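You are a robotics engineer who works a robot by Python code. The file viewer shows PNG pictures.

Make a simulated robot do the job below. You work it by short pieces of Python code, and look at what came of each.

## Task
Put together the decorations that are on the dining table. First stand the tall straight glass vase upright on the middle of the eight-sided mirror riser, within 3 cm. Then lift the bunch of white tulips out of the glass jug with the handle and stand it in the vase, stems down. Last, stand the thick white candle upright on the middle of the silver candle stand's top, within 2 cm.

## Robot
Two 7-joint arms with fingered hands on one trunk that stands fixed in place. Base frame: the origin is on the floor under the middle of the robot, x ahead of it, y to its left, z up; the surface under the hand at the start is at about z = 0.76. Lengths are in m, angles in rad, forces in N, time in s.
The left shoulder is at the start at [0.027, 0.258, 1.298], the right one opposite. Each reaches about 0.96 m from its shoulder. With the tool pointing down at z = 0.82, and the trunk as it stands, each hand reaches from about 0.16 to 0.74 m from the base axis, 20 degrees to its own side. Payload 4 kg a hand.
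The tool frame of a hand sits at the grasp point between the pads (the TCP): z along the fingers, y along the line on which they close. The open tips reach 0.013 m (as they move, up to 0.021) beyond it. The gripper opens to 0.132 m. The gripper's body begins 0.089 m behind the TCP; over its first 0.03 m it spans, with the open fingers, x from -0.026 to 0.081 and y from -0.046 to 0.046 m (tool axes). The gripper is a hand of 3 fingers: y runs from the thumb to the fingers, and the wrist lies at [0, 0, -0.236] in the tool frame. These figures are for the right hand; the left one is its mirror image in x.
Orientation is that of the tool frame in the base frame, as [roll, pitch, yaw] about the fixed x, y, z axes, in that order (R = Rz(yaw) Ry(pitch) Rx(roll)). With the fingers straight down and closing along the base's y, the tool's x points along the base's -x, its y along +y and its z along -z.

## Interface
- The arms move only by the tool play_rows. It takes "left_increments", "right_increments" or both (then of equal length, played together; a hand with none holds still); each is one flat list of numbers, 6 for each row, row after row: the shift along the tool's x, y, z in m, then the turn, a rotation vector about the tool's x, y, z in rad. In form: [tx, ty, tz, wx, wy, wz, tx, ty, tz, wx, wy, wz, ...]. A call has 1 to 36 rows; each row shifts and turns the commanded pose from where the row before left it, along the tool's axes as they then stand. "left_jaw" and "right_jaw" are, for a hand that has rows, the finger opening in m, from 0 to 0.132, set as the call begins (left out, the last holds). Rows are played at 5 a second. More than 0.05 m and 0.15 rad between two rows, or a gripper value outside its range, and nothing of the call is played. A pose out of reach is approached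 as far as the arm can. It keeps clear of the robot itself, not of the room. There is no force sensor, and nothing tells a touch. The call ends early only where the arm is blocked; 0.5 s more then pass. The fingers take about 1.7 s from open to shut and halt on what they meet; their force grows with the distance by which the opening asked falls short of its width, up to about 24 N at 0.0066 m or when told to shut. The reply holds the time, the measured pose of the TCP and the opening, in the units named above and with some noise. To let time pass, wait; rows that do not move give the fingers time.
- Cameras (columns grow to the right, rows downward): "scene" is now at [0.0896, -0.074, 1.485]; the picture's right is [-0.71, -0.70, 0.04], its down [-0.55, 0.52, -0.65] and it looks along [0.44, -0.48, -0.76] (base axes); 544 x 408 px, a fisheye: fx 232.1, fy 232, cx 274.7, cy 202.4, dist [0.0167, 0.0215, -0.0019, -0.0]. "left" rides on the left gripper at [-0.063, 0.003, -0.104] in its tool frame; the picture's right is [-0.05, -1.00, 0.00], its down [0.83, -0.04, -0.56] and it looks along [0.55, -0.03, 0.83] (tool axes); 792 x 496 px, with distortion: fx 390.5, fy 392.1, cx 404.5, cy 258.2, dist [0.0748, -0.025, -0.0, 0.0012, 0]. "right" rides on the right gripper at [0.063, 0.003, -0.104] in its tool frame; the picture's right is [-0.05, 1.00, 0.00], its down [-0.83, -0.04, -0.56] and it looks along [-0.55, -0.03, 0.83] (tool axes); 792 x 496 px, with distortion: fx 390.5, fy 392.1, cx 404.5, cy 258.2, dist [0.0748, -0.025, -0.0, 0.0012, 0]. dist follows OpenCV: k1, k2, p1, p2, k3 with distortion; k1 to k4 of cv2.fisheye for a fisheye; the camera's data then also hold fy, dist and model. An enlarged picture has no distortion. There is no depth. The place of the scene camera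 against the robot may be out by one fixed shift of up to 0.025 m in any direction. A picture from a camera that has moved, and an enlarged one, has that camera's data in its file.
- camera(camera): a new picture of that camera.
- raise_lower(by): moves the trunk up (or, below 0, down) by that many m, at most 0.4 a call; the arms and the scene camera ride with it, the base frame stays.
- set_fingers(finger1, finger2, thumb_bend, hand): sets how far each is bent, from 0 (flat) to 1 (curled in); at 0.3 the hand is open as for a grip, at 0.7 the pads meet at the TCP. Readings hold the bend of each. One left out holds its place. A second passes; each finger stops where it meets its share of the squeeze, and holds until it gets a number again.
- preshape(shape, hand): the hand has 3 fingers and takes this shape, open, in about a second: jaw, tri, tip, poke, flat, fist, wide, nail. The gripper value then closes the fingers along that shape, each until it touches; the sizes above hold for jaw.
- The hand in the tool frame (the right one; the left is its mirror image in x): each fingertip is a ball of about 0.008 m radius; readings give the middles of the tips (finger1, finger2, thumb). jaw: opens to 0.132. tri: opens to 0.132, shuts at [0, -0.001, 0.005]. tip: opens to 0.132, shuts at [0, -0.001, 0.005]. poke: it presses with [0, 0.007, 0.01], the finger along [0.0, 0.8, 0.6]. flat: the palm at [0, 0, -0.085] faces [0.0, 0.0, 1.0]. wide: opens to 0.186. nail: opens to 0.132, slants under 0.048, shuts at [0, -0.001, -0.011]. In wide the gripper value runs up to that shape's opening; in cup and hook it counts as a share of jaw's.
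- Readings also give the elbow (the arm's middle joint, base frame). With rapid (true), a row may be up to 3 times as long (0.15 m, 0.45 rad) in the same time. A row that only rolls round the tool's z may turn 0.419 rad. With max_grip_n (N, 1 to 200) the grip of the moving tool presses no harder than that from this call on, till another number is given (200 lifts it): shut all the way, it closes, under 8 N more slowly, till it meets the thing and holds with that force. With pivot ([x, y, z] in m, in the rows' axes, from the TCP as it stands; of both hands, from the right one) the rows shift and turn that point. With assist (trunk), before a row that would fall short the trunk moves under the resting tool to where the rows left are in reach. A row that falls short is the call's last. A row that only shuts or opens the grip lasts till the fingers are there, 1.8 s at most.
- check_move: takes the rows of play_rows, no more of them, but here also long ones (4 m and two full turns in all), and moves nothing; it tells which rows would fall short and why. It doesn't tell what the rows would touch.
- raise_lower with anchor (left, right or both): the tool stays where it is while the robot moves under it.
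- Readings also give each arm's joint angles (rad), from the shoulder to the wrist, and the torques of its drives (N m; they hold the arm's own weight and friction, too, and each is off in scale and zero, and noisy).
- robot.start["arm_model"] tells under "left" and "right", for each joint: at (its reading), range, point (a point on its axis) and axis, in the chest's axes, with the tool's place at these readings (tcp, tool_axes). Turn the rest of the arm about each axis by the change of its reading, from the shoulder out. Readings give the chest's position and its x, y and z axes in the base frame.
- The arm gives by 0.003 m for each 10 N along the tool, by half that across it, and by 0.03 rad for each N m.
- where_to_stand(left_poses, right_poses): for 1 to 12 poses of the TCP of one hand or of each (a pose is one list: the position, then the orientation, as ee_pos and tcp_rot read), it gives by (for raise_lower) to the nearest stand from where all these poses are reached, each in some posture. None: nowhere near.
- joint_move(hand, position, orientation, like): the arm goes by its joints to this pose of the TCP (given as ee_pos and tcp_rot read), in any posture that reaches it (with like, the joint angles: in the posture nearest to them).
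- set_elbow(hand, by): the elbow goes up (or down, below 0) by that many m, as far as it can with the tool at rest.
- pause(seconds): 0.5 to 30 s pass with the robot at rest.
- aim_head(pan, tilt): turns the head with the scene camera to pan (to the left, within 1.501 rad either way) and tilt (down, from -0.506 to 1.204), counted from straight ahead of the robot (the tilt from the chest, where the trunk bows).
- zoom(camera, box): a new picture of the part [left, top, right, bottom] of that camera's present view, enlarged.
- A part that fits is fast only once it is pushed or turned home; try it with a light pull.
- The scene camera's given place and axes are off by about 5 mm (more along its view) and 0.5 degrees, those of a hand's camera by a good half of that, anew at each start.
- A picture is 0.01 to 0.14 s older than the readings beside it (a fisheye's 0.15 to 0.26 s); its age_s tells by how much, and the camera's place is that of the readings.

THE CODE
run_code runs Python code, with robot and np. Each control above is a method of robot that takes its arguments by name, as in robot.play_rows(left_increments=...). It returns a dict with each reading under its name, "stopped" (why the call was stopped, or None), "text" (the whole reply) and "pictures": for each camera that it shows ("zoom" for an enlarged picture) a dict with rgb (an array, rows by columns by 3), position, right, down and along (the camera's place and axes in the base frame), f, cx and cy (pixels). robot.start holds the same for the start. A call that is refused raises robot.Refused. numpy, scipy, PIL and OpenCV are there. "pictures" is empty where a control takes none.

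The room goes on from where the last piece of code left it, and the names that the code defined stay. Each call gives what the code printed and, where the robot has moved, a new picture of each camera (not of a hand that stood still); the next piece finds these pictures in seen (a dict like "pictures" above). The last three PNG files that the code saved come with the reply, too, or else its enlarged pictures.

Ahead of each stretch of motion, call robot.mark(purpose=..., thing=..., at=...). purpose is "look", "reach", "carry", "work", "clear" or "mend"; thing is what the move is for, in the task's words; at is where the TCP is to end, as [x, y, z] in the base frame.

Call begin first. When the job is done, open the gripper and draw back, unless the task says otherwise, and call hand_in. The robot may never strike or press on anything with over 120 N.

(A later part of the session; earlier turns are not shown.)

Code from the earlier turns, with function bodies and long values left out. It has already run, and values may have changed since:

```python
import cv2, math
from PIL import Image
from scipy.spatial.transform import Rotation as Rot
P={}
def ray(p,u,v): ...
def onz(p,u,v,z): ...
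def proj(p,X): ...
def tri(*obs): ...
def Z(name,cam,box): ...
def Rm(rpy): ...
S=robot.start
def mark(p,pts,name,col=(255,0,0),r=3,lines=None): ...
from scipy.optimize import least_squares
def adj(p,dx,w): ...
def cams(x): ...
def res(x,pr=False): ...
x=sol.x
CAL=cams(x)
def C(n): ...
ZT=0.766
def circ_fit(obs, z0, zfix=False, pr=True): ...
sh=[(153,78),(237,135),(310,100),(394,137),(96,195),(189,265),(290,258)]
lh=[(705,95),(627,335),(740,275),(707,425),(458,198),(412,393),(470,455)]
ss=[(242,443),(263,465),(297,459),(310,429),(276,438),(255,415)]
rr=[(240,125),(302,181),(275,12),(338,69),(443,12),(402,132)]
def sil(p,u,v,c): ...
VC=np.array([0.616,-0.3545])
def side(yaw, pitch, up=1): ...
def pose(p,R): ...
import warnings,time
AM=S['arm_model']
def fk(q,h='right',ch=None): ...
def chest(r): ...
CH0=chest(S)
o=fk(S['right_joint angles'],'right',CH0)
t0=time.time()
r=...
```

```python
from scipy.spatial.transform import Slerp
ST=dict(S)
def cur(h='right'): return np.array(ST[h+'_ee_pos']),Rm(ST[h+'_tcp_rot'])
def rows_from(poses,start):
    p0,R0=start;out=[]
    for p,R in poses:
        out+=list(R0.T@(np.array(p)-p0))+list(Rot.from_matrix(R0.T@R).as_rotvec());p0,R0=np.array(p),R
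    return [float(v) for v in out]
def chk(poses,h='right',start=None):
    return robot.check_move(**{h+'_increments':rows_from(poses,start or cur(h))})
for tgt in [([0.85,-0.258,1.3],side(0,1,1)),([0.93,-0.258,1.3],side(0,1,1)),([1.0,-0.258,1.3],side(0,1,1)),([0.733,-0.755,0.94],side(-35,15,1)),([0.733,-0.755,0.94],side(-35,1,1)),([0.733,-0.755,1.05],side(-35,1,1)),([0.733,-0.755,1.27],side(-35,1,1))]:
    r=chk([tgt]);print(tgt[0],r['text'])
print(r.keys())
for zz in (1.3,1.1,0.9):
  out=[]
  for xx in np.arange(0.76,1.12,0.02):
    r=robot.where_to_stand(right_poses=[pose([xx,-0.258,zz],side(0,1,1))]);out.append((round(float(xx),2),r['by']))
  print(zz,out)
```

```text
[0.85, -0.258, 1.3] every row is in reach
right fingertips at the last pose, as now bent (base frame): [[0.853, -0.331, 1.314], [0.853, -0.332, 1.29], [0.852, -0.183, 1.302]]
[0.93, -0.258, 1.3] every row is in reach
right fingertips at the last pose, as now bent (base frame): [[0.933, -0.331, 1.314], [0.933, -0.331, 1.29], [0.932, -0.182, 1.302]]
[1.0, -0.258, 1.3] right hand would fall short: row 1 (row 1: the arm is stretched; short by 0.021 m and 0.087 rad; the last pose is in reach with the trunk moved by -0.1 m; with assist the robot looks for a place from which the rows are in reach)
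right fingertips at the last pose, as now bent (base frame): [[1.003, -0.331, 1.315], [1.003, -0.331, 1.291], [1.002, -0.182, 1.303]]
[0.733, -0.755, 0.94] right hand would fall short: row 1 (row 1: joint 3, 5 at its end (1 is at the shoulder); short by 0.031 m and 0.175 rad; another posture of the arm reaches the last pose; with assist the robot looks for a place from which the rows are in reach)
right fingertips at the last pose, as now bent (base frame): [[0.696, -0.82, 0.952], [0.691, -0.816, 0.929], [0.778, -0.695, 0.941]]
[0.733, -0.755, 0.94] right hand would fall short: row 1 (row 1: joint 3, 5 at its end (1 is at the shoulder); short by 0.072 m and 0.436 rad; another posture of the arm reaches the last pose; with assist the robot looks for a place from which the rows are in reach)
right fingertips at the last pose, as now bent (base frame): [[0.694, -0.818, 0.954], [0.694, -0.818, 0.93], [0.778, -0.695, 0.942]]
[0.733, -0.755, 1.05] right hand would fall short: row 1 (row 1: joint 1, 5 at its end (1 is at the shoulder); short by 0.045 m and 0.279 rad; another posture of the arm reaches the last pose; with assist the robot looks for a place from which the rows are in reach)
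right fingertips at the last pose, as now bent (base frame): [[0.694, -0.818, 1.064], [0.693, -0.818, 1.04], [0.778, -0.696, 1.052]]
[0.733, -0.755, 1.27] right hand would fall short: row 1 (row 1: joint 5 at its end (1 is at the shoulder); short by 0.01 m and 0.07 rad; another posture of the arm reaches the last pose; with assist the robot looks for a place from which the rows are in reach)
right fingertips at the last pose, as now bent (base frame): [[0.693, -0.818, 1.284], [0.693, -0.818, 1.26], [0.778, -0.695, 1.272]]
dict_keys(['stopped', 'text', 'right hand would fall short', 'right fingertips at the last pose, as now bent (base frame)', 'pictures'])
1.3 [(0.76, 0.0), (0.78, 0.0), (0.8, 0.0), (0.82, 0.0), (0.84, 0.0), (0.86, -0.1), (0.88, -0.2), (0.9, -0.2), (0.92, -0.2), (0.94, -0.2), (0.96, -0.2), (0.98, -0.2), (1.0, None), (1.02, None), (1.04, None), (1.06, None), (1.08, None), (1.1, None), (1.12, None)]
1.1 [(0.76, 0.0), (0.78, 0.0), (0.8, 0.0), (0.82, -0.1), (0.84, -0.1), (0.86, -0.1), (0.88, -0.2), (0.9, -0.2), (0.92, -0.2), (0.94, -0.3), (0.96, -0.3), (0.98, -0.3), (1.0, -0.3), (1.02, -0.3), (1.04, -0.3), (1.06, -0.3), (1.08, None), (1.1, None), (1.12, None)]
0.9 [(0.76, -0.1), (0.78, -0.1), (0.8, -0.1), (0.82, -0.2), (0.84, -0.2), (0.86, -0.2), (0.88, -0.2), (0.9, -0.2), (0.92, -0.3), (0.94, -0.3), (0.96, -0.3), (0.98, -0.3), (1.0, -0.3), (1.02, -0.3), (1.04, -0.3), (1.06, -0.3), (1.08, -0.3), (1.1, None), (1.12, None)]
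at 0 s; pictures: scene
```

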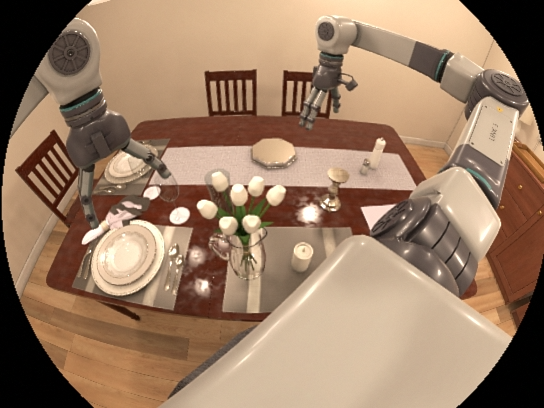

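```python
RNG=np.array(AM['right']['range'])
def ik_path(poses,q0,ch,h='right',verbose=False):
    q=np.array(q0,float);out=[]
    rng=np.array(AM[h]['range'])
    for p,R in poses:
        for it in range(30):
            t,Rt,pts,ax=fk(q,h,ch)
            e=np.concatenate([p-t,Rot.from_matrix(R@Rt.T).as_rotvec()])
            if np.linalg.norm(e)<1e-4: break
            J=np.concatenate([np.cross(ax,t-pts).T,ax.T])
            dq=J.T@np.linalg.solve(J@J.T+1e-4*np.eye(6),e)
            q=np.clip(q+np.clip(dq,-.2,.2),rng[:,0],rng[:,1])
        out.append((q.copy(),pts[3].copy(),pts[5].copy(),np.linalg.norm(e)))
    return out
def ypr(yaw,pitch,roll=0):  # roll about the fingers, 0 = camera on top
    return side(yaw,pitch,1)@Rot.from_euler('z',np.radians(roll)).as_matrix()
# start is ypr(yaw,90,roll): find
p0,R0=cur()
print(np.degrees(Rot.from_matrix(ypr(45,90,0).T@R0).as_rotvec()))
CH1=(CH0[0]+[0.035,0,-0.1],Rot.from_euler('y',0.06).as_matrix()@CH0[1])
for r0 in (-135,225):
  pre=np.array([0.616,-0.3545,0.915])-0.11*ypr(45,15)[:,2]
  ps=[(p0+(pre-p0)*s,ypr(45,90-75*s,r0*(1-s))) for s in np.linspace(0,1,10)[1:]]
  ps+=[(np.array([0.616,-0.3545,0.915]),ypr(45,15)),(np.array([0.616,-0.3545,0.99]),ypr(45,15))]
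  ps+=[(np.array([0.616,-0.3545,0.99])*(1-s)+np.array([0.733,-0.755,0.99])*s,ypr(45-70*s,15)) for s in (0.25,0.5,0.75,1)]
  ps+=[(np.array([0.733,-0.755,0.955]),ypr(-25,15))]
  print(r0,chk(ps)['text'])
  for o in ik_path(ps,S['right_joint angles'],CH1): print(o[0].round(2),o[1].round(2),o[2].round(2),round(o[3],3))
```

```text
[   0.1859    0.1239 -134.9659]
-135 every row is in reach
right fingertips at the last pose, as now bent (base frame): [[0.708, -0.825, 0.968], [0.703, -0.823, 0.944], [0.767, -0.688, 0.956]]
[ 0.63  2.06 -0.43  1.6  -1.02  1.6   1.67] [ 0.01 -0.56  1.34] [ 0.38 -0.59  1.4 ] 0.0
[ 0.72  2.05 -0.59  1.66 -0.94  1.44  1.91] [ 0.   -0.57  1.32] [ 0.37 -0.6   1.37] 0.0
[ 0.8   2.04 -0.75  1.72 -0.85  1.27  2.12] [-0.01 -0.57  1.31] [ 0.37 -0.6   1.33] 0.0
[ 0.85  2.03 -0.9   1.78 -0.74  1.1   2.29] [-0.01 -0.57  1.3 ] [ 0.36 -0.61  1.28] 0.0
[ 0.89  2.   -1.05  1.82 -0.61  0.93  2.41] [-0.01 -0.58  1.29] [ 0.36 -0.61  1.23] 0.0
[ 0.93  1.95 -1.21  1.85 -0.43  0.79  2.48] [-0.   -0.59  1.27] [ 0.36 -0.61  1.18] 0.0
[ 0.99  1.89 -1.37  1.88 -0.21  0.68  2.48] [ 0.01 -0.59  1.25] [ 0.36 -0.61  1.12] 0.0
[ 1.07  1.8  -1.55  1.89  0.07  0.62  2.42] [ 0.02 -0.6   1.22] [ 0.37 -0.6   1.07] 0.0
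[ 1.13  1.7  -1.7   1.87  0.38  0.64  2.34] [ 0.05 -0.6   1.2 ] [ 0.38 -0.59  1.  ] 0.0
[ 1.16  1.44 -1.69  1.81  0.51  0.45  2.24] [ 0.12 -0.59  1.15] [ 0.45 -0.52  0.98] 0.0
[ 1.29  1.53 -1.69  1.87  0.26  0.42  2.55] [ 0.1  -0.6   1.17] [ 0.45 -0.52  1.05] 0.0
[ 1.33  1.59 -1.69  1.9   0.79  0.23  2.15] [ 0.08 -0.6   1.18] [ 0.44 -0.56  1.05] 0.0
[ 2.61  1.89 -2.57  1.92  0.71 -0.09  2.11] [ 0.05 -0.59  1.11] [ 0.42 -0.63  1.2 ] 0.433
[ 2.93  1.86 -2.57  1.56 -0.23 -0.13  3.  ] [ 0.03 -0.58  1.09] [ 0.4  -0.63  1.17] 0.387
[ 0.64  1.16 -0.65  1.17 -0.08 -0.29  3.  ] [ 0.16 -0.56  1.08] [ 0.53 -0.66  1.05] 0.0
[ 0.57  1.07 -0.54  1.1  -0.19 -0.25  3.  ] [ 0.17 -0.55  1.05] [ 0.53 -0.66  1.02] 0.0
225 right hand would fall short: row 8, 9, 10, 11, 12, 13, 14, 15, 16 (row 8: joint 7 at its end (1 is at the shoulder); short by 0.018 m and 0.227 rad; another posture of the arm reaches the last pose; with assist the robot looks for a place from which the rows are in reach)
right fingertips at the last pose, as now bent (base frame): [[0.708, -0.825, 0.968], [0.703, -0.823, 0.945], [0.767, -0.688, 0.956]]
[ 0.69  1.99 -0.42  1.6  -1.1   1.67  1.01] [ 0.02 -0.57  1.32] [ 0.38 -0.59  1.4 ] 0.0
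[ 0.93  1.9  -0.64  1.65 -1.1   1.57  0.6 ] [ 0.01 -0.59  1.28] [ 0.37 -0.6   1.37] 0.0
[ 1.12  1.89 -0.89  1.7  -1.04  1.41  0.13] [ 0.   -0.59  1.26] [ 0.37 -0.6   1.33] 0.0
[ 1.27  1.9  -1.14  1.75 -0.96  1.24 -0.37] [-0.01 -0.59  1.24] [ 0.36 -0.61  1.28] 0.0
[ 1.42  1.89 -1.38  1.78 -0.88  1.08 -0.9 ] [-0.01 -0.59  1.22] [ 0.36 -0.61  1.23] 0.0
[ 1.59  1.88 -1.66  1.8  -0.77  0.93 -1.48] [-0.01 -0.59  1.2 ] [ 0.36 -0.61  1.18] 0.0
[ 1.82  1.87 -1.99  1.81 -0.62  0.8  -2.1 ] [-0.01 -0.59  1.17] [ 0.36 -0.61  1.12] 0.0
[ 2.15  1.87 -2.41  1.79 -0.46  0.72 -2.76] [ 0.   -0.59  1.14] [ 0.37 -0.6   1.07] 0.0
[ 2.92  2.39 -2.57  1.65 -1.08  1.05 -2.96] [ 0.01 -0.51  0.97] [ 0.35 -0.63  1.06] 0.191
[ 2.97  2.56 -2.57  1.62 -1.4   1.04 -2.85] [ 0.01 -0.46  0.92] [ 0.35 -0.61  0.99] 0.318
[ 2.68  1.82 -2.57  1.88 -0.29  0.52 -3.  ] [ 0.05 -0.59  1.12] [ 0.41 -0.56  1.21] 0.365
[ 2.71  1.9  -2.57  1.78 -0.41  0.36 -3.  ] [ 0.04 -0.59  1.1 ] [ 0.4  -0.6   1.18] 0.359
[ 2.83  1.86 -2.57  1.64 -0.43  0.13 -3.  ] [ 0.02 -0.58  1.09] [ 0.39 -0.61  1.14] 0.264
[ 2.91  1.79 -2.57  1.39 -1.32  0.07 -2.07] [ 0.05 -0.59  1.13] [ 0.42 -0.63  1.15] 0.316
[ 1.96  1.23 -2.51  1.05 -0.79 -0.27 -1.85] [ 0.19 -0.57  1.21] [ 0.53 -0.66  1.05] 0.0
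[ 1.83  1.2  -2.45  0.98 -0.9  -0.3  -1.71] [ 0.21 -0.57  1.19] [ 0.53 -0.66  1.02] 0.0
at 0 s; pictures: scene
```

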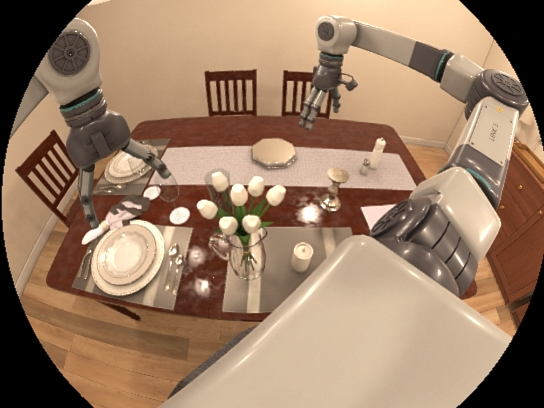

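```python
from scipy.interpolate import CubicSpline, PchipInterpolator
def W(p,yaw,pitch,roll=180): return np.array(list(p)+[yaw,pitch,roll],float)
def WP(w): return (w[:3].copy(),ypr(*w[3:]))
def traj(ws,v=0.03,w=0.11,ramp=3,nmin=2):
    ws=np.array(ws,float)
    d=[max(np.linalg.norm(a[:3]-b[:3])/v,Rot.from_matrix(ypr(*a[3:]).T@ypr(*b[3:])).magnitude()/w,1e-3) for a,b in zip(ws[:-1],ws[1:])]
    s=np.concatenate([[0],np.cumsum(d)])
    f=PchipInterpolator(s,ws,axis=0)
    ss=np.linspace(0,s[-1],400);D=f(ss)
    Rs=Rot.from_matrix(np.array([ypr(*a[3:]) for a in D]))
    c=np.maximum(np.linalg.norm(np.diff(D[:,:3],axis=0),axis=1)/v,(Rs[:-1].inv()*Rs[1:]).magnitude()/w)+1e-9
    c=np.concatenate([[0],np.cumsum(c)])
    n=max(nmin,int(np.ceil(c[-1]+ramp-1)))
    k=np.arange(n)+0.5;sp=np.minimum(1,np.minimum(k,n-k)/max(ramp-1,1e-6)) if ramp>1 else np.ones(n)
    u=np.cumsum(sp)/sp.sum()*c[-1]
    return [f(np.interp(x,c,ss)) for x in u]
CW=W(S['right_ee_pos'],0,90,180)   # commanded pose of the right hand
def check(wl): return chk([WP(a) for a in wl],start=WP(CW))['text'].split('\n')[0]
def show(r):
    p=np.array(r['right_ee_pos']);e=Rot.from_matrix(Rm(r['right_tcp_rot'])@WP(CW)[1].T).as_rotvec()
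    print('t',r['t'],'stopped',r['stopped'],'tcp',p,'err',p-CW[:3],'rot err',e,'w',r['right_gripper_width'],'bend',r['right_bend'])
    print(' q',r['right_joint angles'],'elbow',r['right_elbow'],'tau',r['right_joint torques'],'chest',r['chest position'])
def play(wl,**kw):
    global CW,ST
    r=robot.play_rows(right_increments=rows_from([WP(a) for a in wl],WP(CW)),**kw)
    CW=np.array(wl[-1]);ST=r;show(r);return r
G1=W([0.616,-0.3545,0.918],45,20)
PRE1=G1.copy();PRE1[:3]-=0.095*ypr(45,20)[:,2]
t1=traj([CW,PRE1],v=0.035,w=0.12);print(len(t1))
RC=np.array([0.733,-0.755])
up=G1+[0,0,0.075,0,0,0];ab=W([*RC,0.993],-30,20)
t2=traj([up,ab],v=0.045,w=0.14,ramp=1)
seq=t1+[G1,up]+t2+[W([*RC,0.958],-30,20)]
print(len(seq),check(seq))
for o in ik_path([WP(a) for a in seq],S['right_joint angles'],CH0): print(o[0].round(2),o[1].round(2),o[2].round(2),round(o[3],3))
```

```text
15
28 every row is in reach
[ 0.44  1.94 -0.38  1.61 -1.23  1.56  1.46] [ 0.01 -0.58  1.41] [ 0.39 -0.58  1.43] 0.0
[ 0.51  1.93 -0.47  1.66 -1.24  1.47  1.44] [ 0.   -0.58  1.4 ] [ 0.38 -0.57  1.41] 0.0
[ 0.6   1.93 -0.58  1.73 -1.24  1.34  1.4 ] [-0.   -0.58  1.4 ] [ 0.37 -0.56  1.39] 0.0
[ 0.67  1.93 -0.69  1.78 -1.24  1.19  1.35] [-0.01 -0.58  1.39] [ 0.36 -0.56  1.37] 0.0
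[ 0.71  1.93 -0.8   1.82 -1.22  1.04  1.28] [-0.02 -0.59  1.39] [ 0.35 -0.55  1.34] 0.0
[ 0.75  1.92 -0.9   1.85 -1.19  0.9   1.2 ] [-0.02 -0.59  1.38] [ 0.35 -0.55  1.31] 0.0
[ 0.79  1.89 -1.01  1.86 -1.14  0.76  1.08] [-0.02 -0.59  1.37] [ 0.35 -0.55  1.28] 0.0
[ 0.83  1.86 -1.12  1.86 -1.05  0.63  0.91] [-0.01 -0.59  1.36] [ 0.35 -0.55  1.25] 0.0
[ 0.89  1.82 -1.26  1.85 -0.9   0.51  0.69] [-0.01 -0.6   1.34] [ 0.35 -0.56  1.22] 0.0
[ 0.99  1.76 -1.45  1.83 -0.67  0.43  0.38] [ 0.   -0.6   1.32] [ 0.35 -0.56  1.18] 0.0
[ 1.14  1.7  -1.67  1.82 -0.36  0.38  0.01] [ 0.01 -0.6   1.3 ] [ 0.36 -0.56  1.15] 0.0
[ 1.27  1.63 -1.88  1.8  -0.01  0.39 -0.4 ] [ 0.03 -0.6   1.28] [ 0.37 -0.57  1.11] 0.0
[ 1.3   1.55 -1.97  1.75  0.3   0.46 -0.72] [ 0.06 -0.6   1.27] [ 0.38 -0.57  1.07] 0.0
[ 1.27  1.47 -1.99  1.68  0.45  0.56 -0.88] [ 0.08 -0.59  1.26] [ 0.39 -0.57  1.04] 0.0
[ 1.25  1.44 -1.99  1.66  0.49  0.59 -0.92] [ 0.09 -0.59  1.26] [ 0.4  -0.57  1.03] 0.0
[ 1.22  1.21 -1.96  1.56  0.68  0.5  -1.04] [ 0.16 -0.57  1.23] [ 0.46 -0.51  1.  ] 0.0
[ 1.4   1.32 -2.02  1.68  0.5   0.43 -0.83] [ 0.13 -0.58  1.26] [ 0.46 -0.51  1.07] 0.0
[ 1.34  1.36 -1.94  1.69  0.66  0.35 -0.94] [ 0.12 -0.58  1.26] [ 0.45 -0.53  1.07] 0.0
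[ 1.26  1.38 -1.82  1.71  0.88  0.26 -1.11] [ 0.11 -0.59  1.26] [ 0.45 -0.55  1.07] 0.0
[ 1.11  1.39 -1.6   1.71  1.23  0.16 -1.42] [ 0.11 -0.59  1.25] [ 0.45 -0.56  1.07] 0.0
[ 1.17  1.39 -1.55  1.66  2.02  0.07 -2.14] [ 0.11 -0.59  1.26] [ 0.45 -0.57  1.07] 0.0
[ 1.49  1.35 -1.87  1.57  2.42  0.12 -2.41] [ 0.13 -0.58  1.27] [ 0.45 -0.58  1.07] 0.0
[ 1.63  1.3  -2.04  1.47  2.62  0.18 -2.51] [ 0.15 -0.58  1.28] [ 0.46 -0.59  1.07] 0.0
[ 1.69  1.23 -2.13  1.36  2.77  0.24 -2.55] [ 0.17 -0.57  1.29] [ 0.48 -0.61  1.07] 0.0
[ 1.77  1.13 -2.29  1.24  2.86  0.3  -2.47] [ 0.2  -0.56  1.3 ] [ 0.5  -0.62  1.07] 0.003
[ 1.83  0.93 -2.57  1.08  2.86  0.37 -2.2 ] [ 0.24 -0.52  1.32] [ 0.52 -0.63  1.08] 0.07
[ 1.74  0.82 -2.57  0.85  2.86  0.33 -2.28] [ 0.27 -0.49  1.3 ] [ 0.55 -0.64  1.09] 0.308
[ 1.61  0.77 -2.57  0.74  2.86  0.33 -2.13] [ 0.28 -0.48  1.27] [ 0.55 -0.65  1.05] 0.226
at 0 s; pictures: scene
```

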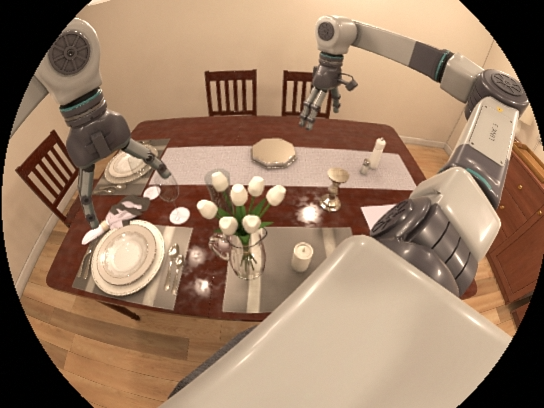

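```python
G1=W([0.616,-0.3545,0.918],45,22)
PRE1=G1.copy();PRE1[:3]-=0.095*ypr(45,22)[:,2]
t1=traj([CW,PRE1],v=0.035,w=0.12);print(check(t1))
robot.mark(purpose='reach',thing='tall straight glass vase',at=G1[:3].tolist())
r=play(t1)
```

```text
every row is in reach
t 3.3 stopped None tcp [ 0.5513 -0.4169  0.9543] err [-0.0024 -0.0001  0.0007] rot err [-0.0007  0.0004 -0.0014] w 0.132 bend [0.3, 0.3, 0.3]
 q [1.03, 1.473, -1.731, 1.681, 0.363, 0.546, -0.817] elbow [0.077, -0.595, 1.2569] tau [7.31, 8.65, 10.07, 1.17, -0.11, 0.76, 0.03] chest [-0.0096, -0.0039, 1.298]
at 3 s; pictures: scene, right
```

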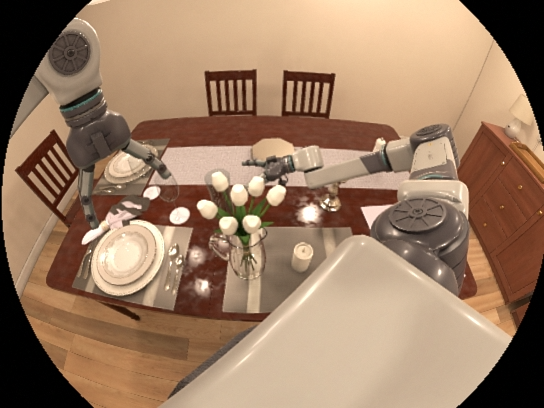

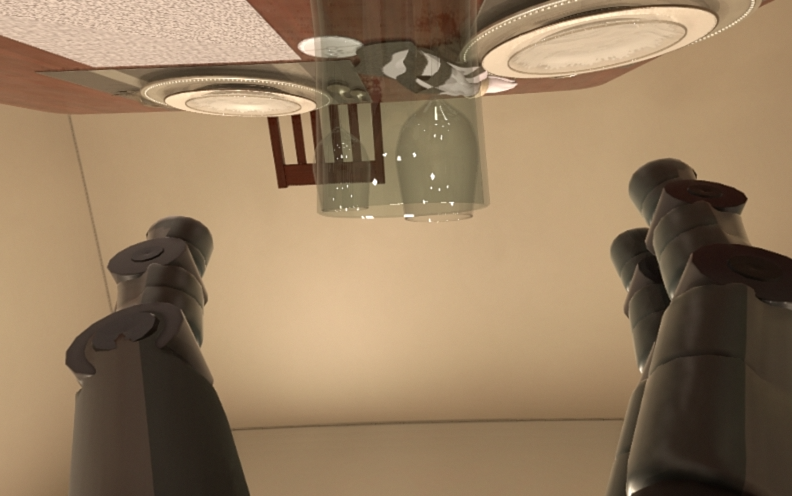

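```python
P['r1']=seen['right'];P['s1']=seen['scene']
p=P['r1'];print(p['position'])
L=[(318,208),(316,150),(313,90),(311,10)];Rr=[(490,203),(485,150),(479,100),(473,10)]
print([sil(p,*q,VC) for q in L]);print([sil(p,*q,VC) for q in Rr])
th=np.linspace(0,2*np.pi,40)
def ring(c,r,z): return np.stack([c[0]+r*np.cos(th),c[1]+r*np.sin(th),z+0*th],1)
Z('r1V','right',[270,0,530,240])
mark(P['r1V'],np.vstack([ring(VC,0.045,0.953),ring(VC,0.039,0.86)]),'a.png',r=2)
Z('s1B','scene',[190,130,350,290]);Image.fromarray(P['s1B']['rgb']).save('b.png')
```

```text
[ 0.4634 -0.4981  0.9351]
[(0.0436, 0.949), (0.0418, 0.92), (0.0405, 0.893), (0.0379, 0.86)]
[(0.0456, 0.95), (0.0432, 0.924), (0.0403, 0.901), (0.0375, 0.863)]
at 3 s; pictures: a.png, b.png
```

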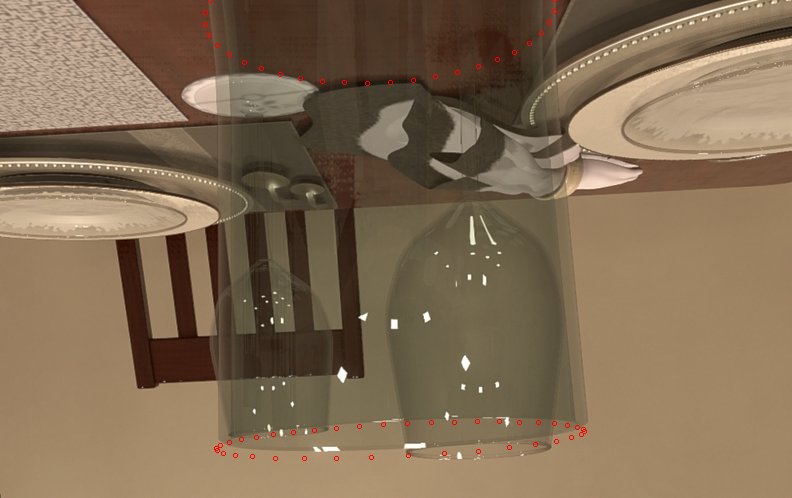

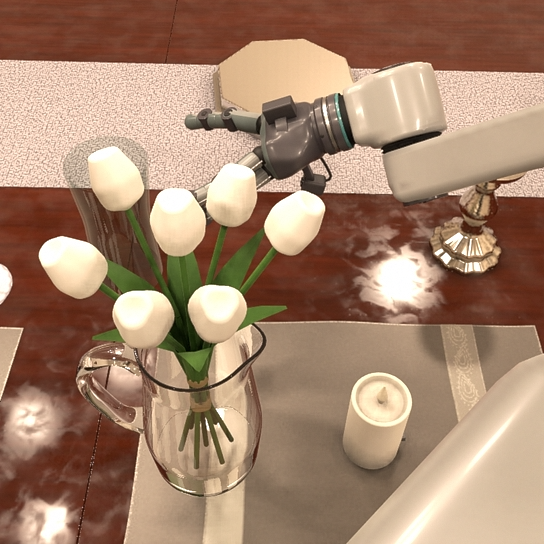

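```python
r=play(traj([CW,G1],v=0.025))
r=play([G1],right_jaw=0.0)
print(r['right_fingertips'])
```

```text
t 5.5 stopped None tcp [ 0.6142 -0.3543  0.9195] err [-0.0018  0.0002  0.0015] rot err [0.0008 0.0006 0.0006] w 0.132 bend [0.3, 0.3, 0.3]
 q [1.0, 1.239, -1.677, 1.555, 0.426, 0.438, -0.857] elbow [0.1396, -0.5672, 1.2124] tau [9.29, 8.08, 9.84, 1.48, -0.21, 0.73, 0.02] chest [-0.0097, -0.0022, 1.2989]
t 8.6 stopped None tcp [ 0.6148 -0.3539  0.9186] err [-0.0012  0.0006  0.0006] rot err [ 0.0008  0.0006 -0.0014] w 0.0765 bend [0.49, 0.48, 0.45]
 q [1.0, 1.237, -1.677, 1.553, 0.426, 0.44, -0.855] elbow [0.1396, -0.5672, 1.2124] tau [10.05, 6.74, 9.2, 1.34, -0.43, 0.99, 0.0] chest [-0.0096, -0.0022, 1.2989]
[[0.0123, 0.0428, 0.0056], [-0.0119, 0.0438, 0.0049], [0.0002, -0.0528, 0.0039]]
at 9 s; pictures: scene, right
```

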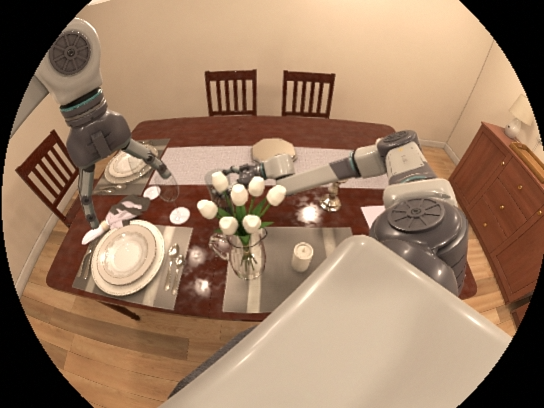

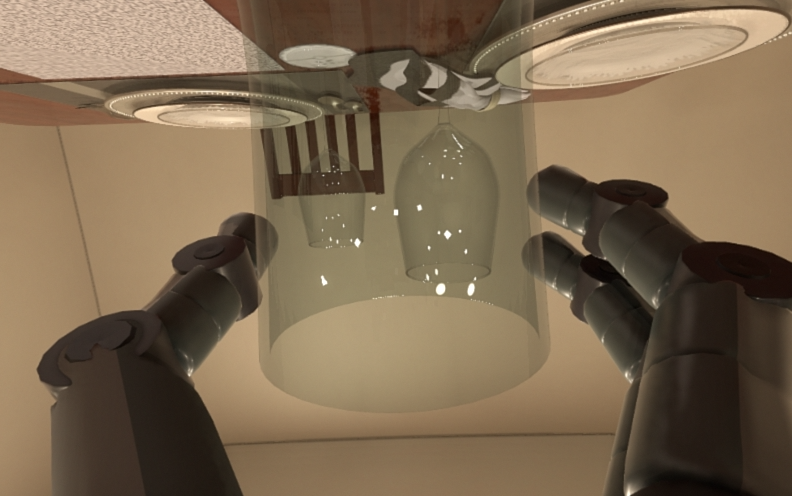

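```python
P['r2']=seen['right'];p=P['r2']
def vase_fit(p,rim,sils,c0,zr):
    prof=lambda d: np.interp(d,[0,0.03,0.056,0.09,0.12,0.186],[0.0448,0.0425,0.0403,0.0377,0.038,0.042])
    def f(x):
        c=x[:3];a=np.array([x[3],x[4],1]);a/=np.linalg.norm(a);r=[]
        for q in rim:
            o,d=ray(p,*q);X=o+d*((c-o)@a)/(d@a);r.append(np.linalg.norm(X-c)-0.0448)
        for q in sils:
            o,d=ray(p,*q);n=np.cross(d,a);dist=abs((c-o)@n)/np.linalg.norm(n)
            t=np.linalg.lstsq(np.stack([d,a],1),c-o,rcond=None)[0]
            r.append(dist-prof(t[1]))
        return r
    s=least_squares(f,[c0[0],c0[1],zr,0,0]);return s.x,np.sqrt(np.mean(s.fun**2))
print(vase_fit(p,[(260,365),(280,390),(330,406),(400,413),(480,403),(530,382),(550,352),(530,323),(480,302),(420,295),(350,302),(290,325)],[(258,300),(253,200),(247,100),(238,10),(547,300),(538,160),(533,80),(534,20)],VC,0.952))
G1z=G1[2]
A1=G1+[0,0,0.07,0,0,0]
ab=W([0.733,-0.755,G1z+0.04+0.03],-28,22)
t2=traj([G1,G1+[0,0,0.035,0,0,0],A1+[0.006,-0.03,0.005,-4,0,0],W([0.675,-0.56,G1z+0.085],9,22),ab],v=0.028,w=0.09)
print(len(t2),check(t2+[ab-[0,0,0.03,0,0,0]]))
for a in t2: print(a.round(3))
```

```text
(array([ 0.618 , -0.3541,  0.9505, -0.0044, -0.0101]), np.float64(0.0006243169440061438))
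19 every row is in reach
[  0.616  -0.354   0.925  45.     22.    180.   ]
[  0.616  -0.354   0.946  45.     22.    180.   ]
[  0.617  -0.361   0.973  44.12   22.    180.   ]
[  0.621  -0.381   0.992  41.522  22.    180.   ]
[  0.628  -0.408   0.996  37.352  22.    180.   ]
[  0.636  -0.434   0.999  32.666  22.    180.   ]
[  0.644  -0.461   1.001  27.749  22.    180.   ]
[  0.652  -0.488   1.002  22.714  22.    180.   ]
[  0.661  -0.514   1.002  17.63   22.    180.   ]
[  0.669  -0.541   1.003  12.552  22.    180.   ]
[  0.677  -0.568   1.003   7.538  22.    180.   ]
[  0.685  -0.595   1.002   2.531  22.    180.   ]
[  0.693  -0.621   1.001  -2.502  22.    180.   ]
[  0.701  -0.648   1.     -7.559  22.    180.   ]
[  0.709  -0.675   0.998 -12.639  22.    180.   ]
[  0.717  -0.702   0.995 -17.74   22.    180.   ]
[  0.725  -0.728   0.992 -22.861  22.    180.   ]
[  0.731  -0.748   0.989 -26.714  22.    180.   ]
[  0.733  -0.755   0.988 -28.     22.    180.   ]
at 9 s; pictures: scene
```

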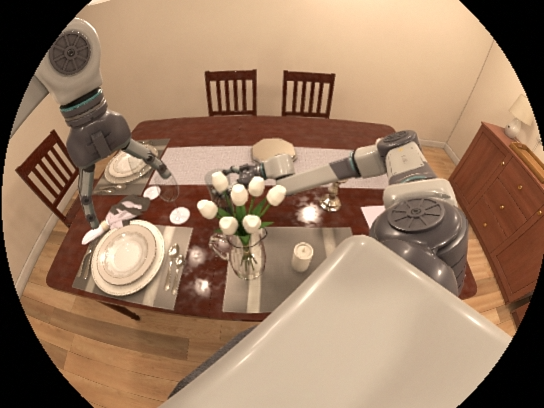

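```python
robot.mark(purpose='carry',thing='tall straight glass vase',at=[0.733,-0.755,0.958])
r=play(t2)
P['r3']=robot.camera(camera='right')['pictures']['right']
Z('s3V','scene',[238,108,318,188])
```

```text
t 13.1 stopped None tcp [ 0.7337 -0.7548  0.9878] err [ 0.0007  0.0002 -0.0002] rot err [0.0003 0.0019 0.0026] w 0.0752 bend [0.49, 0.48, 0.45]
 q [0.635, 0.698, -0.206, 0.897, 0.154, -0.375, -0.988] elbow [0.1967, -0.4713, 1.0966] tau [15.5, 13.25, 7.63, 8.21, -1.74, 1.66, 0.02] chest [-0.0078, -0.0033, 1.3005]
at 13 s; pictures: scene, right, 156_zoom.png
```

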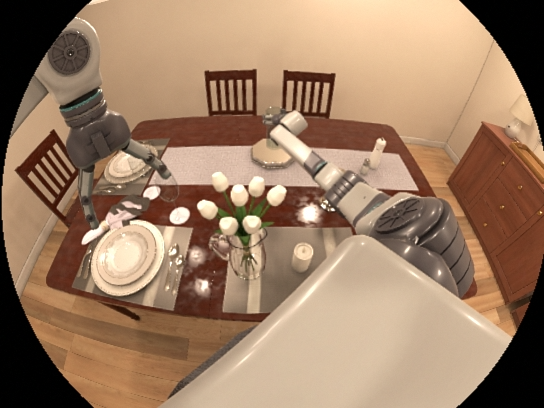

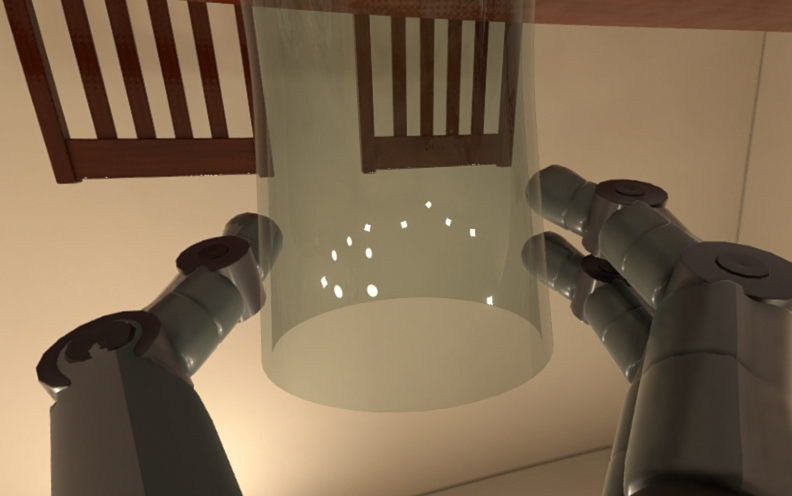

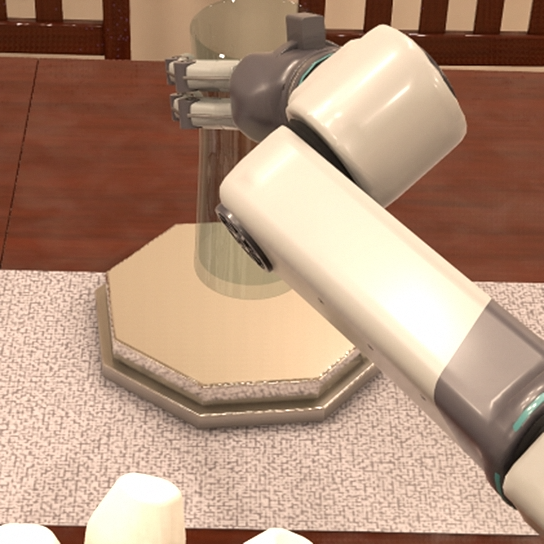

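```python
p=P['r3']
vf=vase_fit(p,[(262,365),(282,390),(332,406),(402,412),(482,402),(532,382),(553,352),(533,324),(482,303),(422,297),(352,303),(292,326)],[(261,300),(256,180),(249,100),(239,10),(550,300),(540,160),(535,80),(535,20)],RC,1.02);print(vf)
for zz in (0.82,0.83,0.84):
    print(zz,[round(float(np.hypot(*(onz(C('s3V'),*q,zz)[:2]-vf[0][:2]))),4) for q in [(195,262),(205,284),(225,295),(250,299),(275,296)]])
mark(C('s3V'),np.vstack([ring(vf[0],0.042,0.835),ring(vf[0],0.045,vf[0][2]),x[20:44].reshape(8,3)]),'a.png',r=1)
print(check([CW-[0,0,0.031,0,0,0]]))
```

```text
(array([ 0.7334, -0.755 ,  1.0212, -0.0199,  0.0095]), np.float64(0.0006904478936114902))
0.82 [0.0461, 0.0302, 0.0219, 0.0211, 0.0286]
0.83 [0.0398, 0.0344, 0.0335, 0.0345, 0.0376]
0.84 [0.0381, 0.0429, 0.0462, 0.048, 0.0488]
every row is in reach
at 13 s; pictures: scene, a.png
```

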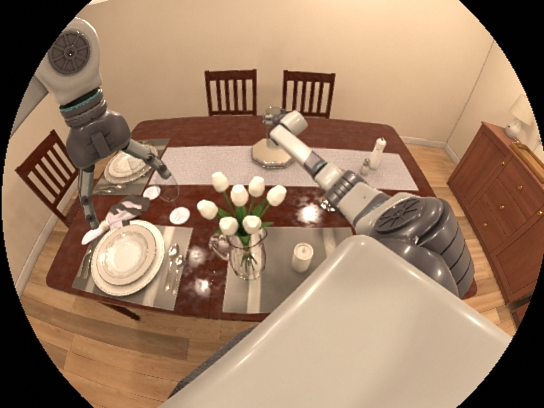

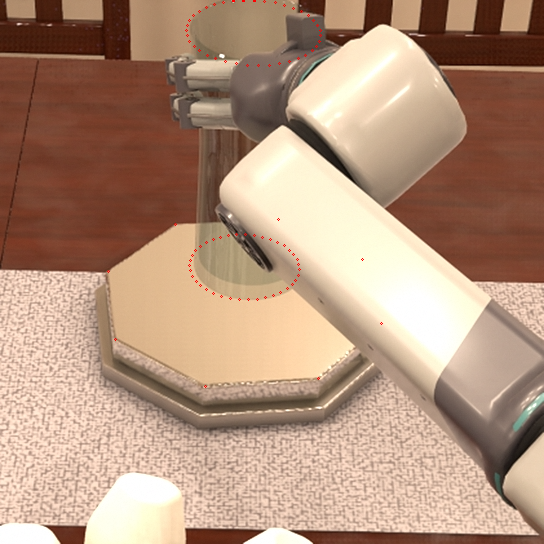

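```python
B=CW.copy()
r=play([B-[0,0,d,0,0,0] for d in (0.006,0.015,0.022,0.027,0.030,0.032)])
P['r4']=robot.camera(camera='right')['pictures']['right']
Z('s4V','scene',[238,108,318,188])
mark(C('s4V'),np.vstack([ring(vf[0],0.042,0.806),x[20:44].reshape(8,3)]),'a.png',r=1)
```

```text
t 15.4 stopped None tcp [ 0.731  -0.7551  0.9581] err [-0.002  -0.0001  0.0021] rot err [0.0003 0.0019 0.0006] w 0.0752 bend [0.49, 0.48, 0.45]
 q [0.644, 0.658, -0.194, 0.806, 0.103, -0.298, -0.977] elbow [0.2055, -0.4627, 1.0878] tau [15.44, 13.5, 6.21, 8.26, -1.58, 1.4, 0.07] chest [-0.0077, -0.0032, 1.3005]
at 15 s; pictures: scene, right, a.png
```

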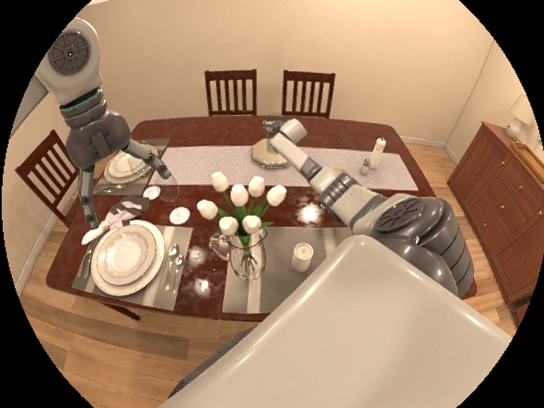

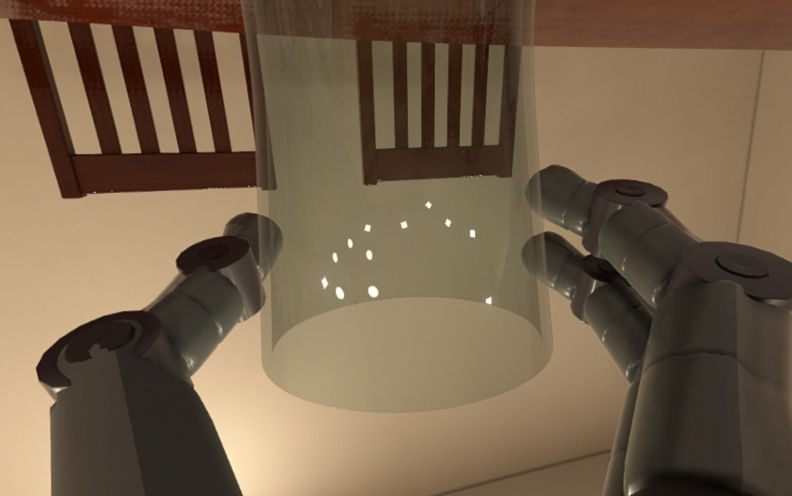

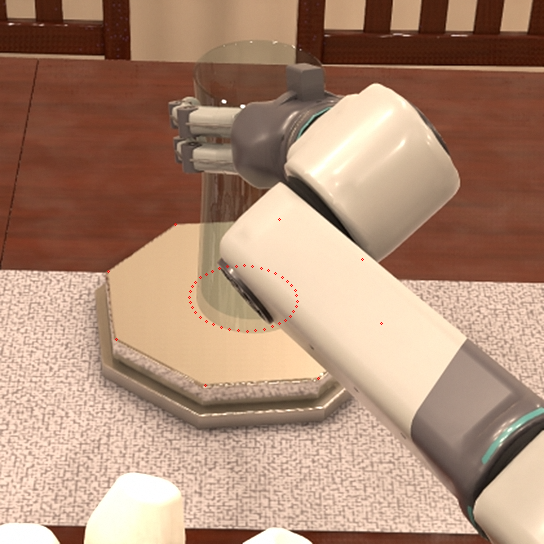

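```python
B=CW.copy()
r=play([B-[0,0,d,0,0,0] for d in (0.002,0.0035)])
```

```text
t 16.0 stopped None tcp [ 0.7303 -0.7557  0.953 ] err [-0.0027 -0.0007  0.0005] rot err [-0.0003 -0.0001 -0.0004] w 0.0752 bend [0.49, 0.48, 0.45]
 q [0.648, 0.654, -0.194, 0.791, 0.101, -0.288, -0.977] elbow [0.2063, -0.4599, 1.0885] tau [15.3, 12.84, 5.68, 8.29, -1.39, 1.53, -0.03] chest [-0.0077, -0.0031, 1.3005]
at 16 s; pictures: scene, right
```

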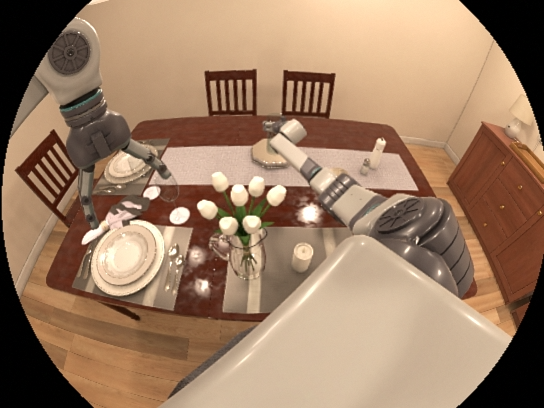

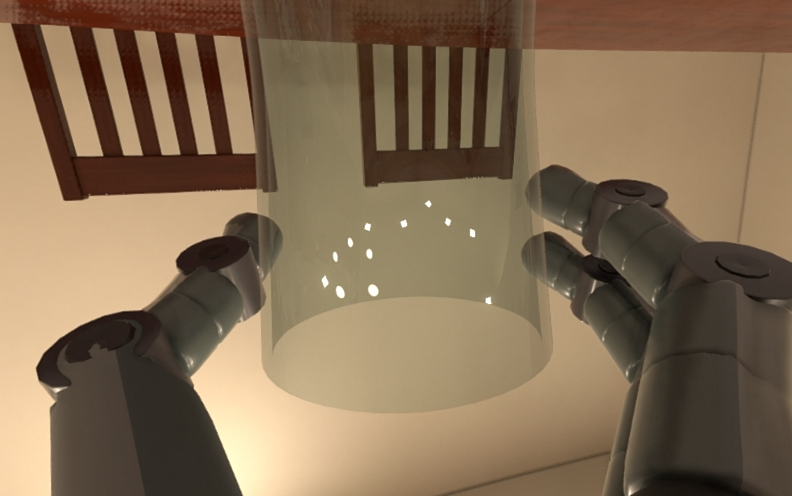

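```python
P['r5']=seen['right']
Z('s5V','scene',[238,108,318,188])
for zt in (0.76,0.766):
  b=np.array([onz(C('sR'),*q,zt+0.001) for q in [(96,297),(210,355),(356,346),(438,270)]])
  # regular octagon fit
  def octfit(b,idx):
    f=lambda y: np.ravel([b[i,:2]-y[:2]-y[2]*np.array([np.cos(y[3]+k*np.pi/4),np.sin(y[3]+k*np.pi/4)]) for i,k in enumerate(idx)])
    s=min([least_squares(f,[0.73,-0.75,0.11,a0]) for a0 in (0,2,4)],key=lambda s:s.cost);return s.x,s.cost
  print(zt,octfit(b,[0,1,2,3]))
for zz in (0.79,0.795,0.8,0.805):
  print(zz,np.array([onz(C('sR'),*q,zz) for q in [(182,118),(304,111),(404,157),(425,236),(354,297),(216,305),(112,251),(101,174)]]).mean(0),np.array([onz(C('rR'),*q,zz) for q in [(407,140),(548,215),(584,335),(504,423),(371,442),(238,383),(183,270),(247,166)]]).mean(0))
ims=[cv2.resize(P[n]['rgb'][240:360,170:300],None,fx=3,fy=3,interpolation=cv2.INTER_CUBIC) for n in ('s3V','s4V','s5V')]
Image.fromarray(np.hstack(ims)).save('a.png')
d=cv2.absdiff(P['r5']['rgb'],P['r4']['rgb']);Image.fromarray(np.clip(d.astype(int)*6,0,255).astype(np.uint8)).save('b.png')
for n in ('r2','r3','r4','r5'): print(n,P[n]['position'])
```

```text
0.76 (array([ 0.7486, -0.7675, -0.1264,  4.4711]), np.float64(4.081515756451831e-06))
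0.766 (array([ 0.7431, -0.7618,  0.1254,  1.3295]), np.float64(4.015300611492038e-06))
0.79 [ 0.7482 -0.7709  0.79  ] [ 0.7469 -0.7606  0.79  ]
0.795 [ 0.7434 -0.766   0.795 ] [ 0.7427 -0.7588  0.795 ]
0.8 [ 0.7387 -0.761   0.8   ] [ 0.7385 -0.7571  0.8   ]
0.805 [ 0.734 -0.756  0.805] [ 0.7344 -0.7553  0.805 ]
r2 [ 0.5279 -0.4365  0.8995]
r3 [ 0.6281 -0.6942  0.9702]
r4 [ 0.6257 -0.694   0.9383]
r5 [ 0.626  -0.6951  0.9357]
at 16 s; pictures: a.png, b.png
```

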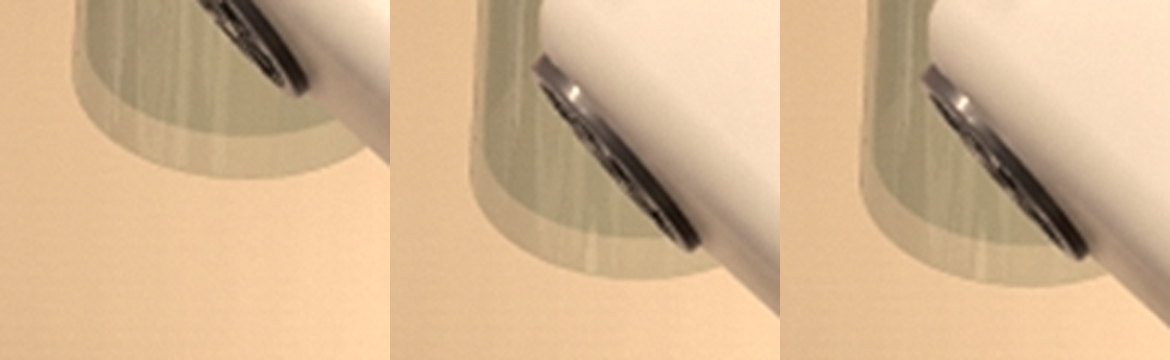

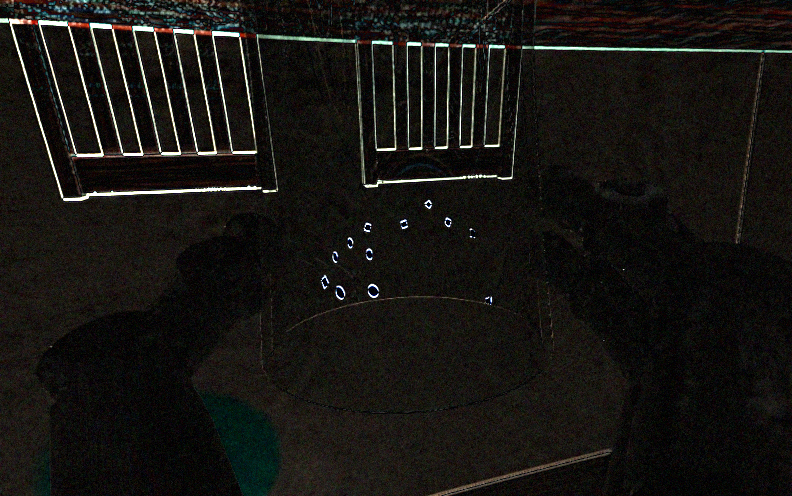

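```python
B=CW.copy()
r=play([B+[0.003,-0.001,-0.002,0,0,0],B+[0.004,-0.0015,-0.004,0,0,0],B+[0.004,-0.0015,-0.006,0,0,0]])
P['r6']=robot.camera(camera='right')['pictures']['right']
d=cv2.absdiff(P['r6']['rgb'],P['r5']['rgb']);Image.fromarray(np.clip(d.astype(int)*6,0,255).astype(np.uint8)).save('b.png')
```

```text
t 17.0 stopped None tcp [ 0.7337 -0.7554  0.9533] err [-0.0033  0.0011  0.0068] rot err [-0.0024 -0.0057  0.0026] w 0.075 bend [0.49, 0.48, 0.45]
 q [0.682, 0.641, -0.206, 0.735, 0.099, -0.257, -0.988] elbow [0.2115, -0.4523, 1.0913] tau [11.21, 9.01, 3.02, 3.99, -0.34, 0.25, -0.05] chest [-0.0094, -0.0026, 1.2994]
at 17 s; pictures: scene, right, b.png
```

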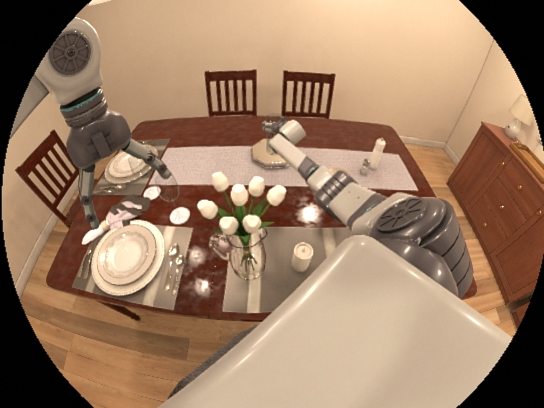

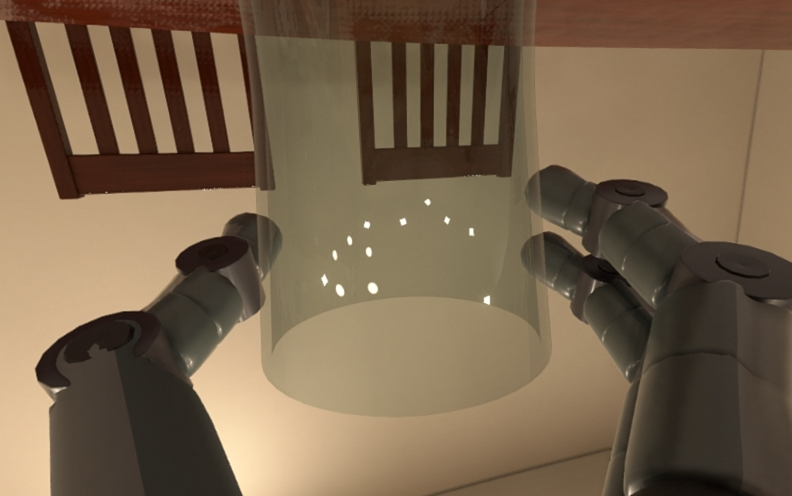

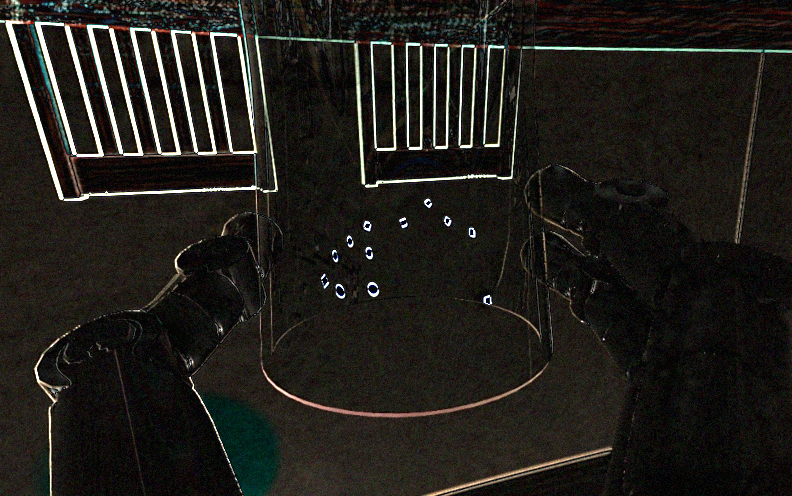

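```python
TA=np.array([0.367,-0.266])
def pol(X): return np.round([np.hypot(*(X[:2]-TA)),np.degrees(np.arctan2(X[1]-TA[1],X[0]-TA[0])),X[2]],3)
sl=[(122,291),(383,250),(352,146),(262,345),(143,187),(240,175),(355,290)];ll=[(516,93),(359,256),(645,160),(670,285),(540,365),(430,338)]
for a in sl:
    print(a,sorted([(tri((C('sJ'),*a),(C('lJ'),*b))[1][0],b,pol(tri((C('sJ'),*a),(C('lJ'),*b))[0]).tolist()) for b in ll])[:2])
print('spout',[pol(onz(C('sJ'),355,292,zz)) for zz in (0.977,0.985,0.99)])
Z('sT1','scene',[205,195,285,275]);Z('lT1','left',[540,50,720,230]);Z('lT2','left',[540,0,792,330])
```

```text
(122, 291) [(0.0001, (359, 256), [0.082, 87.38, 1.061]), (0.0152, (430, 338), [0.079, 101.467, 1.102])]
(383, 250) [(0.0032, (540, 365), [0.077, -143.022, 1.035]), (0.014, (645, 160), [0.14, -83.405, 0.896])]
(352, 146) [(0.0044, (670, 285), [0.075, -93.767, 1.056]), (0.016, (645, 160), [0.114, -71.443, 0.983])]
(262, 345) [(0.0098, (430, 338), [0.059, 150.48, 1.028]), (0.0115, (359, 256), [0.043, 133.341, 0.968])]
(143, 187) [(0.0009, (516, 93), [0.075, 19.523, 1.04]), (0.0085, (430, 338), [0.067, 92.276, 1.129])]
(240, 175) [(0.0036, (540, 365), [0.025, 137.452, 1.116]), (0.0081, (645, 160), [0.056, -36.911, 1.038])]
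(355, 290) [(0.0075, (516, 93), [0.131, -71.034, 0.793]), (0.0106, (540, 365), [0.07, -153.43, 1.033])]
spout [array([   0.062, -133.395,    0.977]), array([   0.062, -138.298,    0.985]), array([   0.062, -141.341,    0.99 ])]
at 17 s; pictures: 170_zoom.png, 171_zoom.png, 172_zoom.png
```

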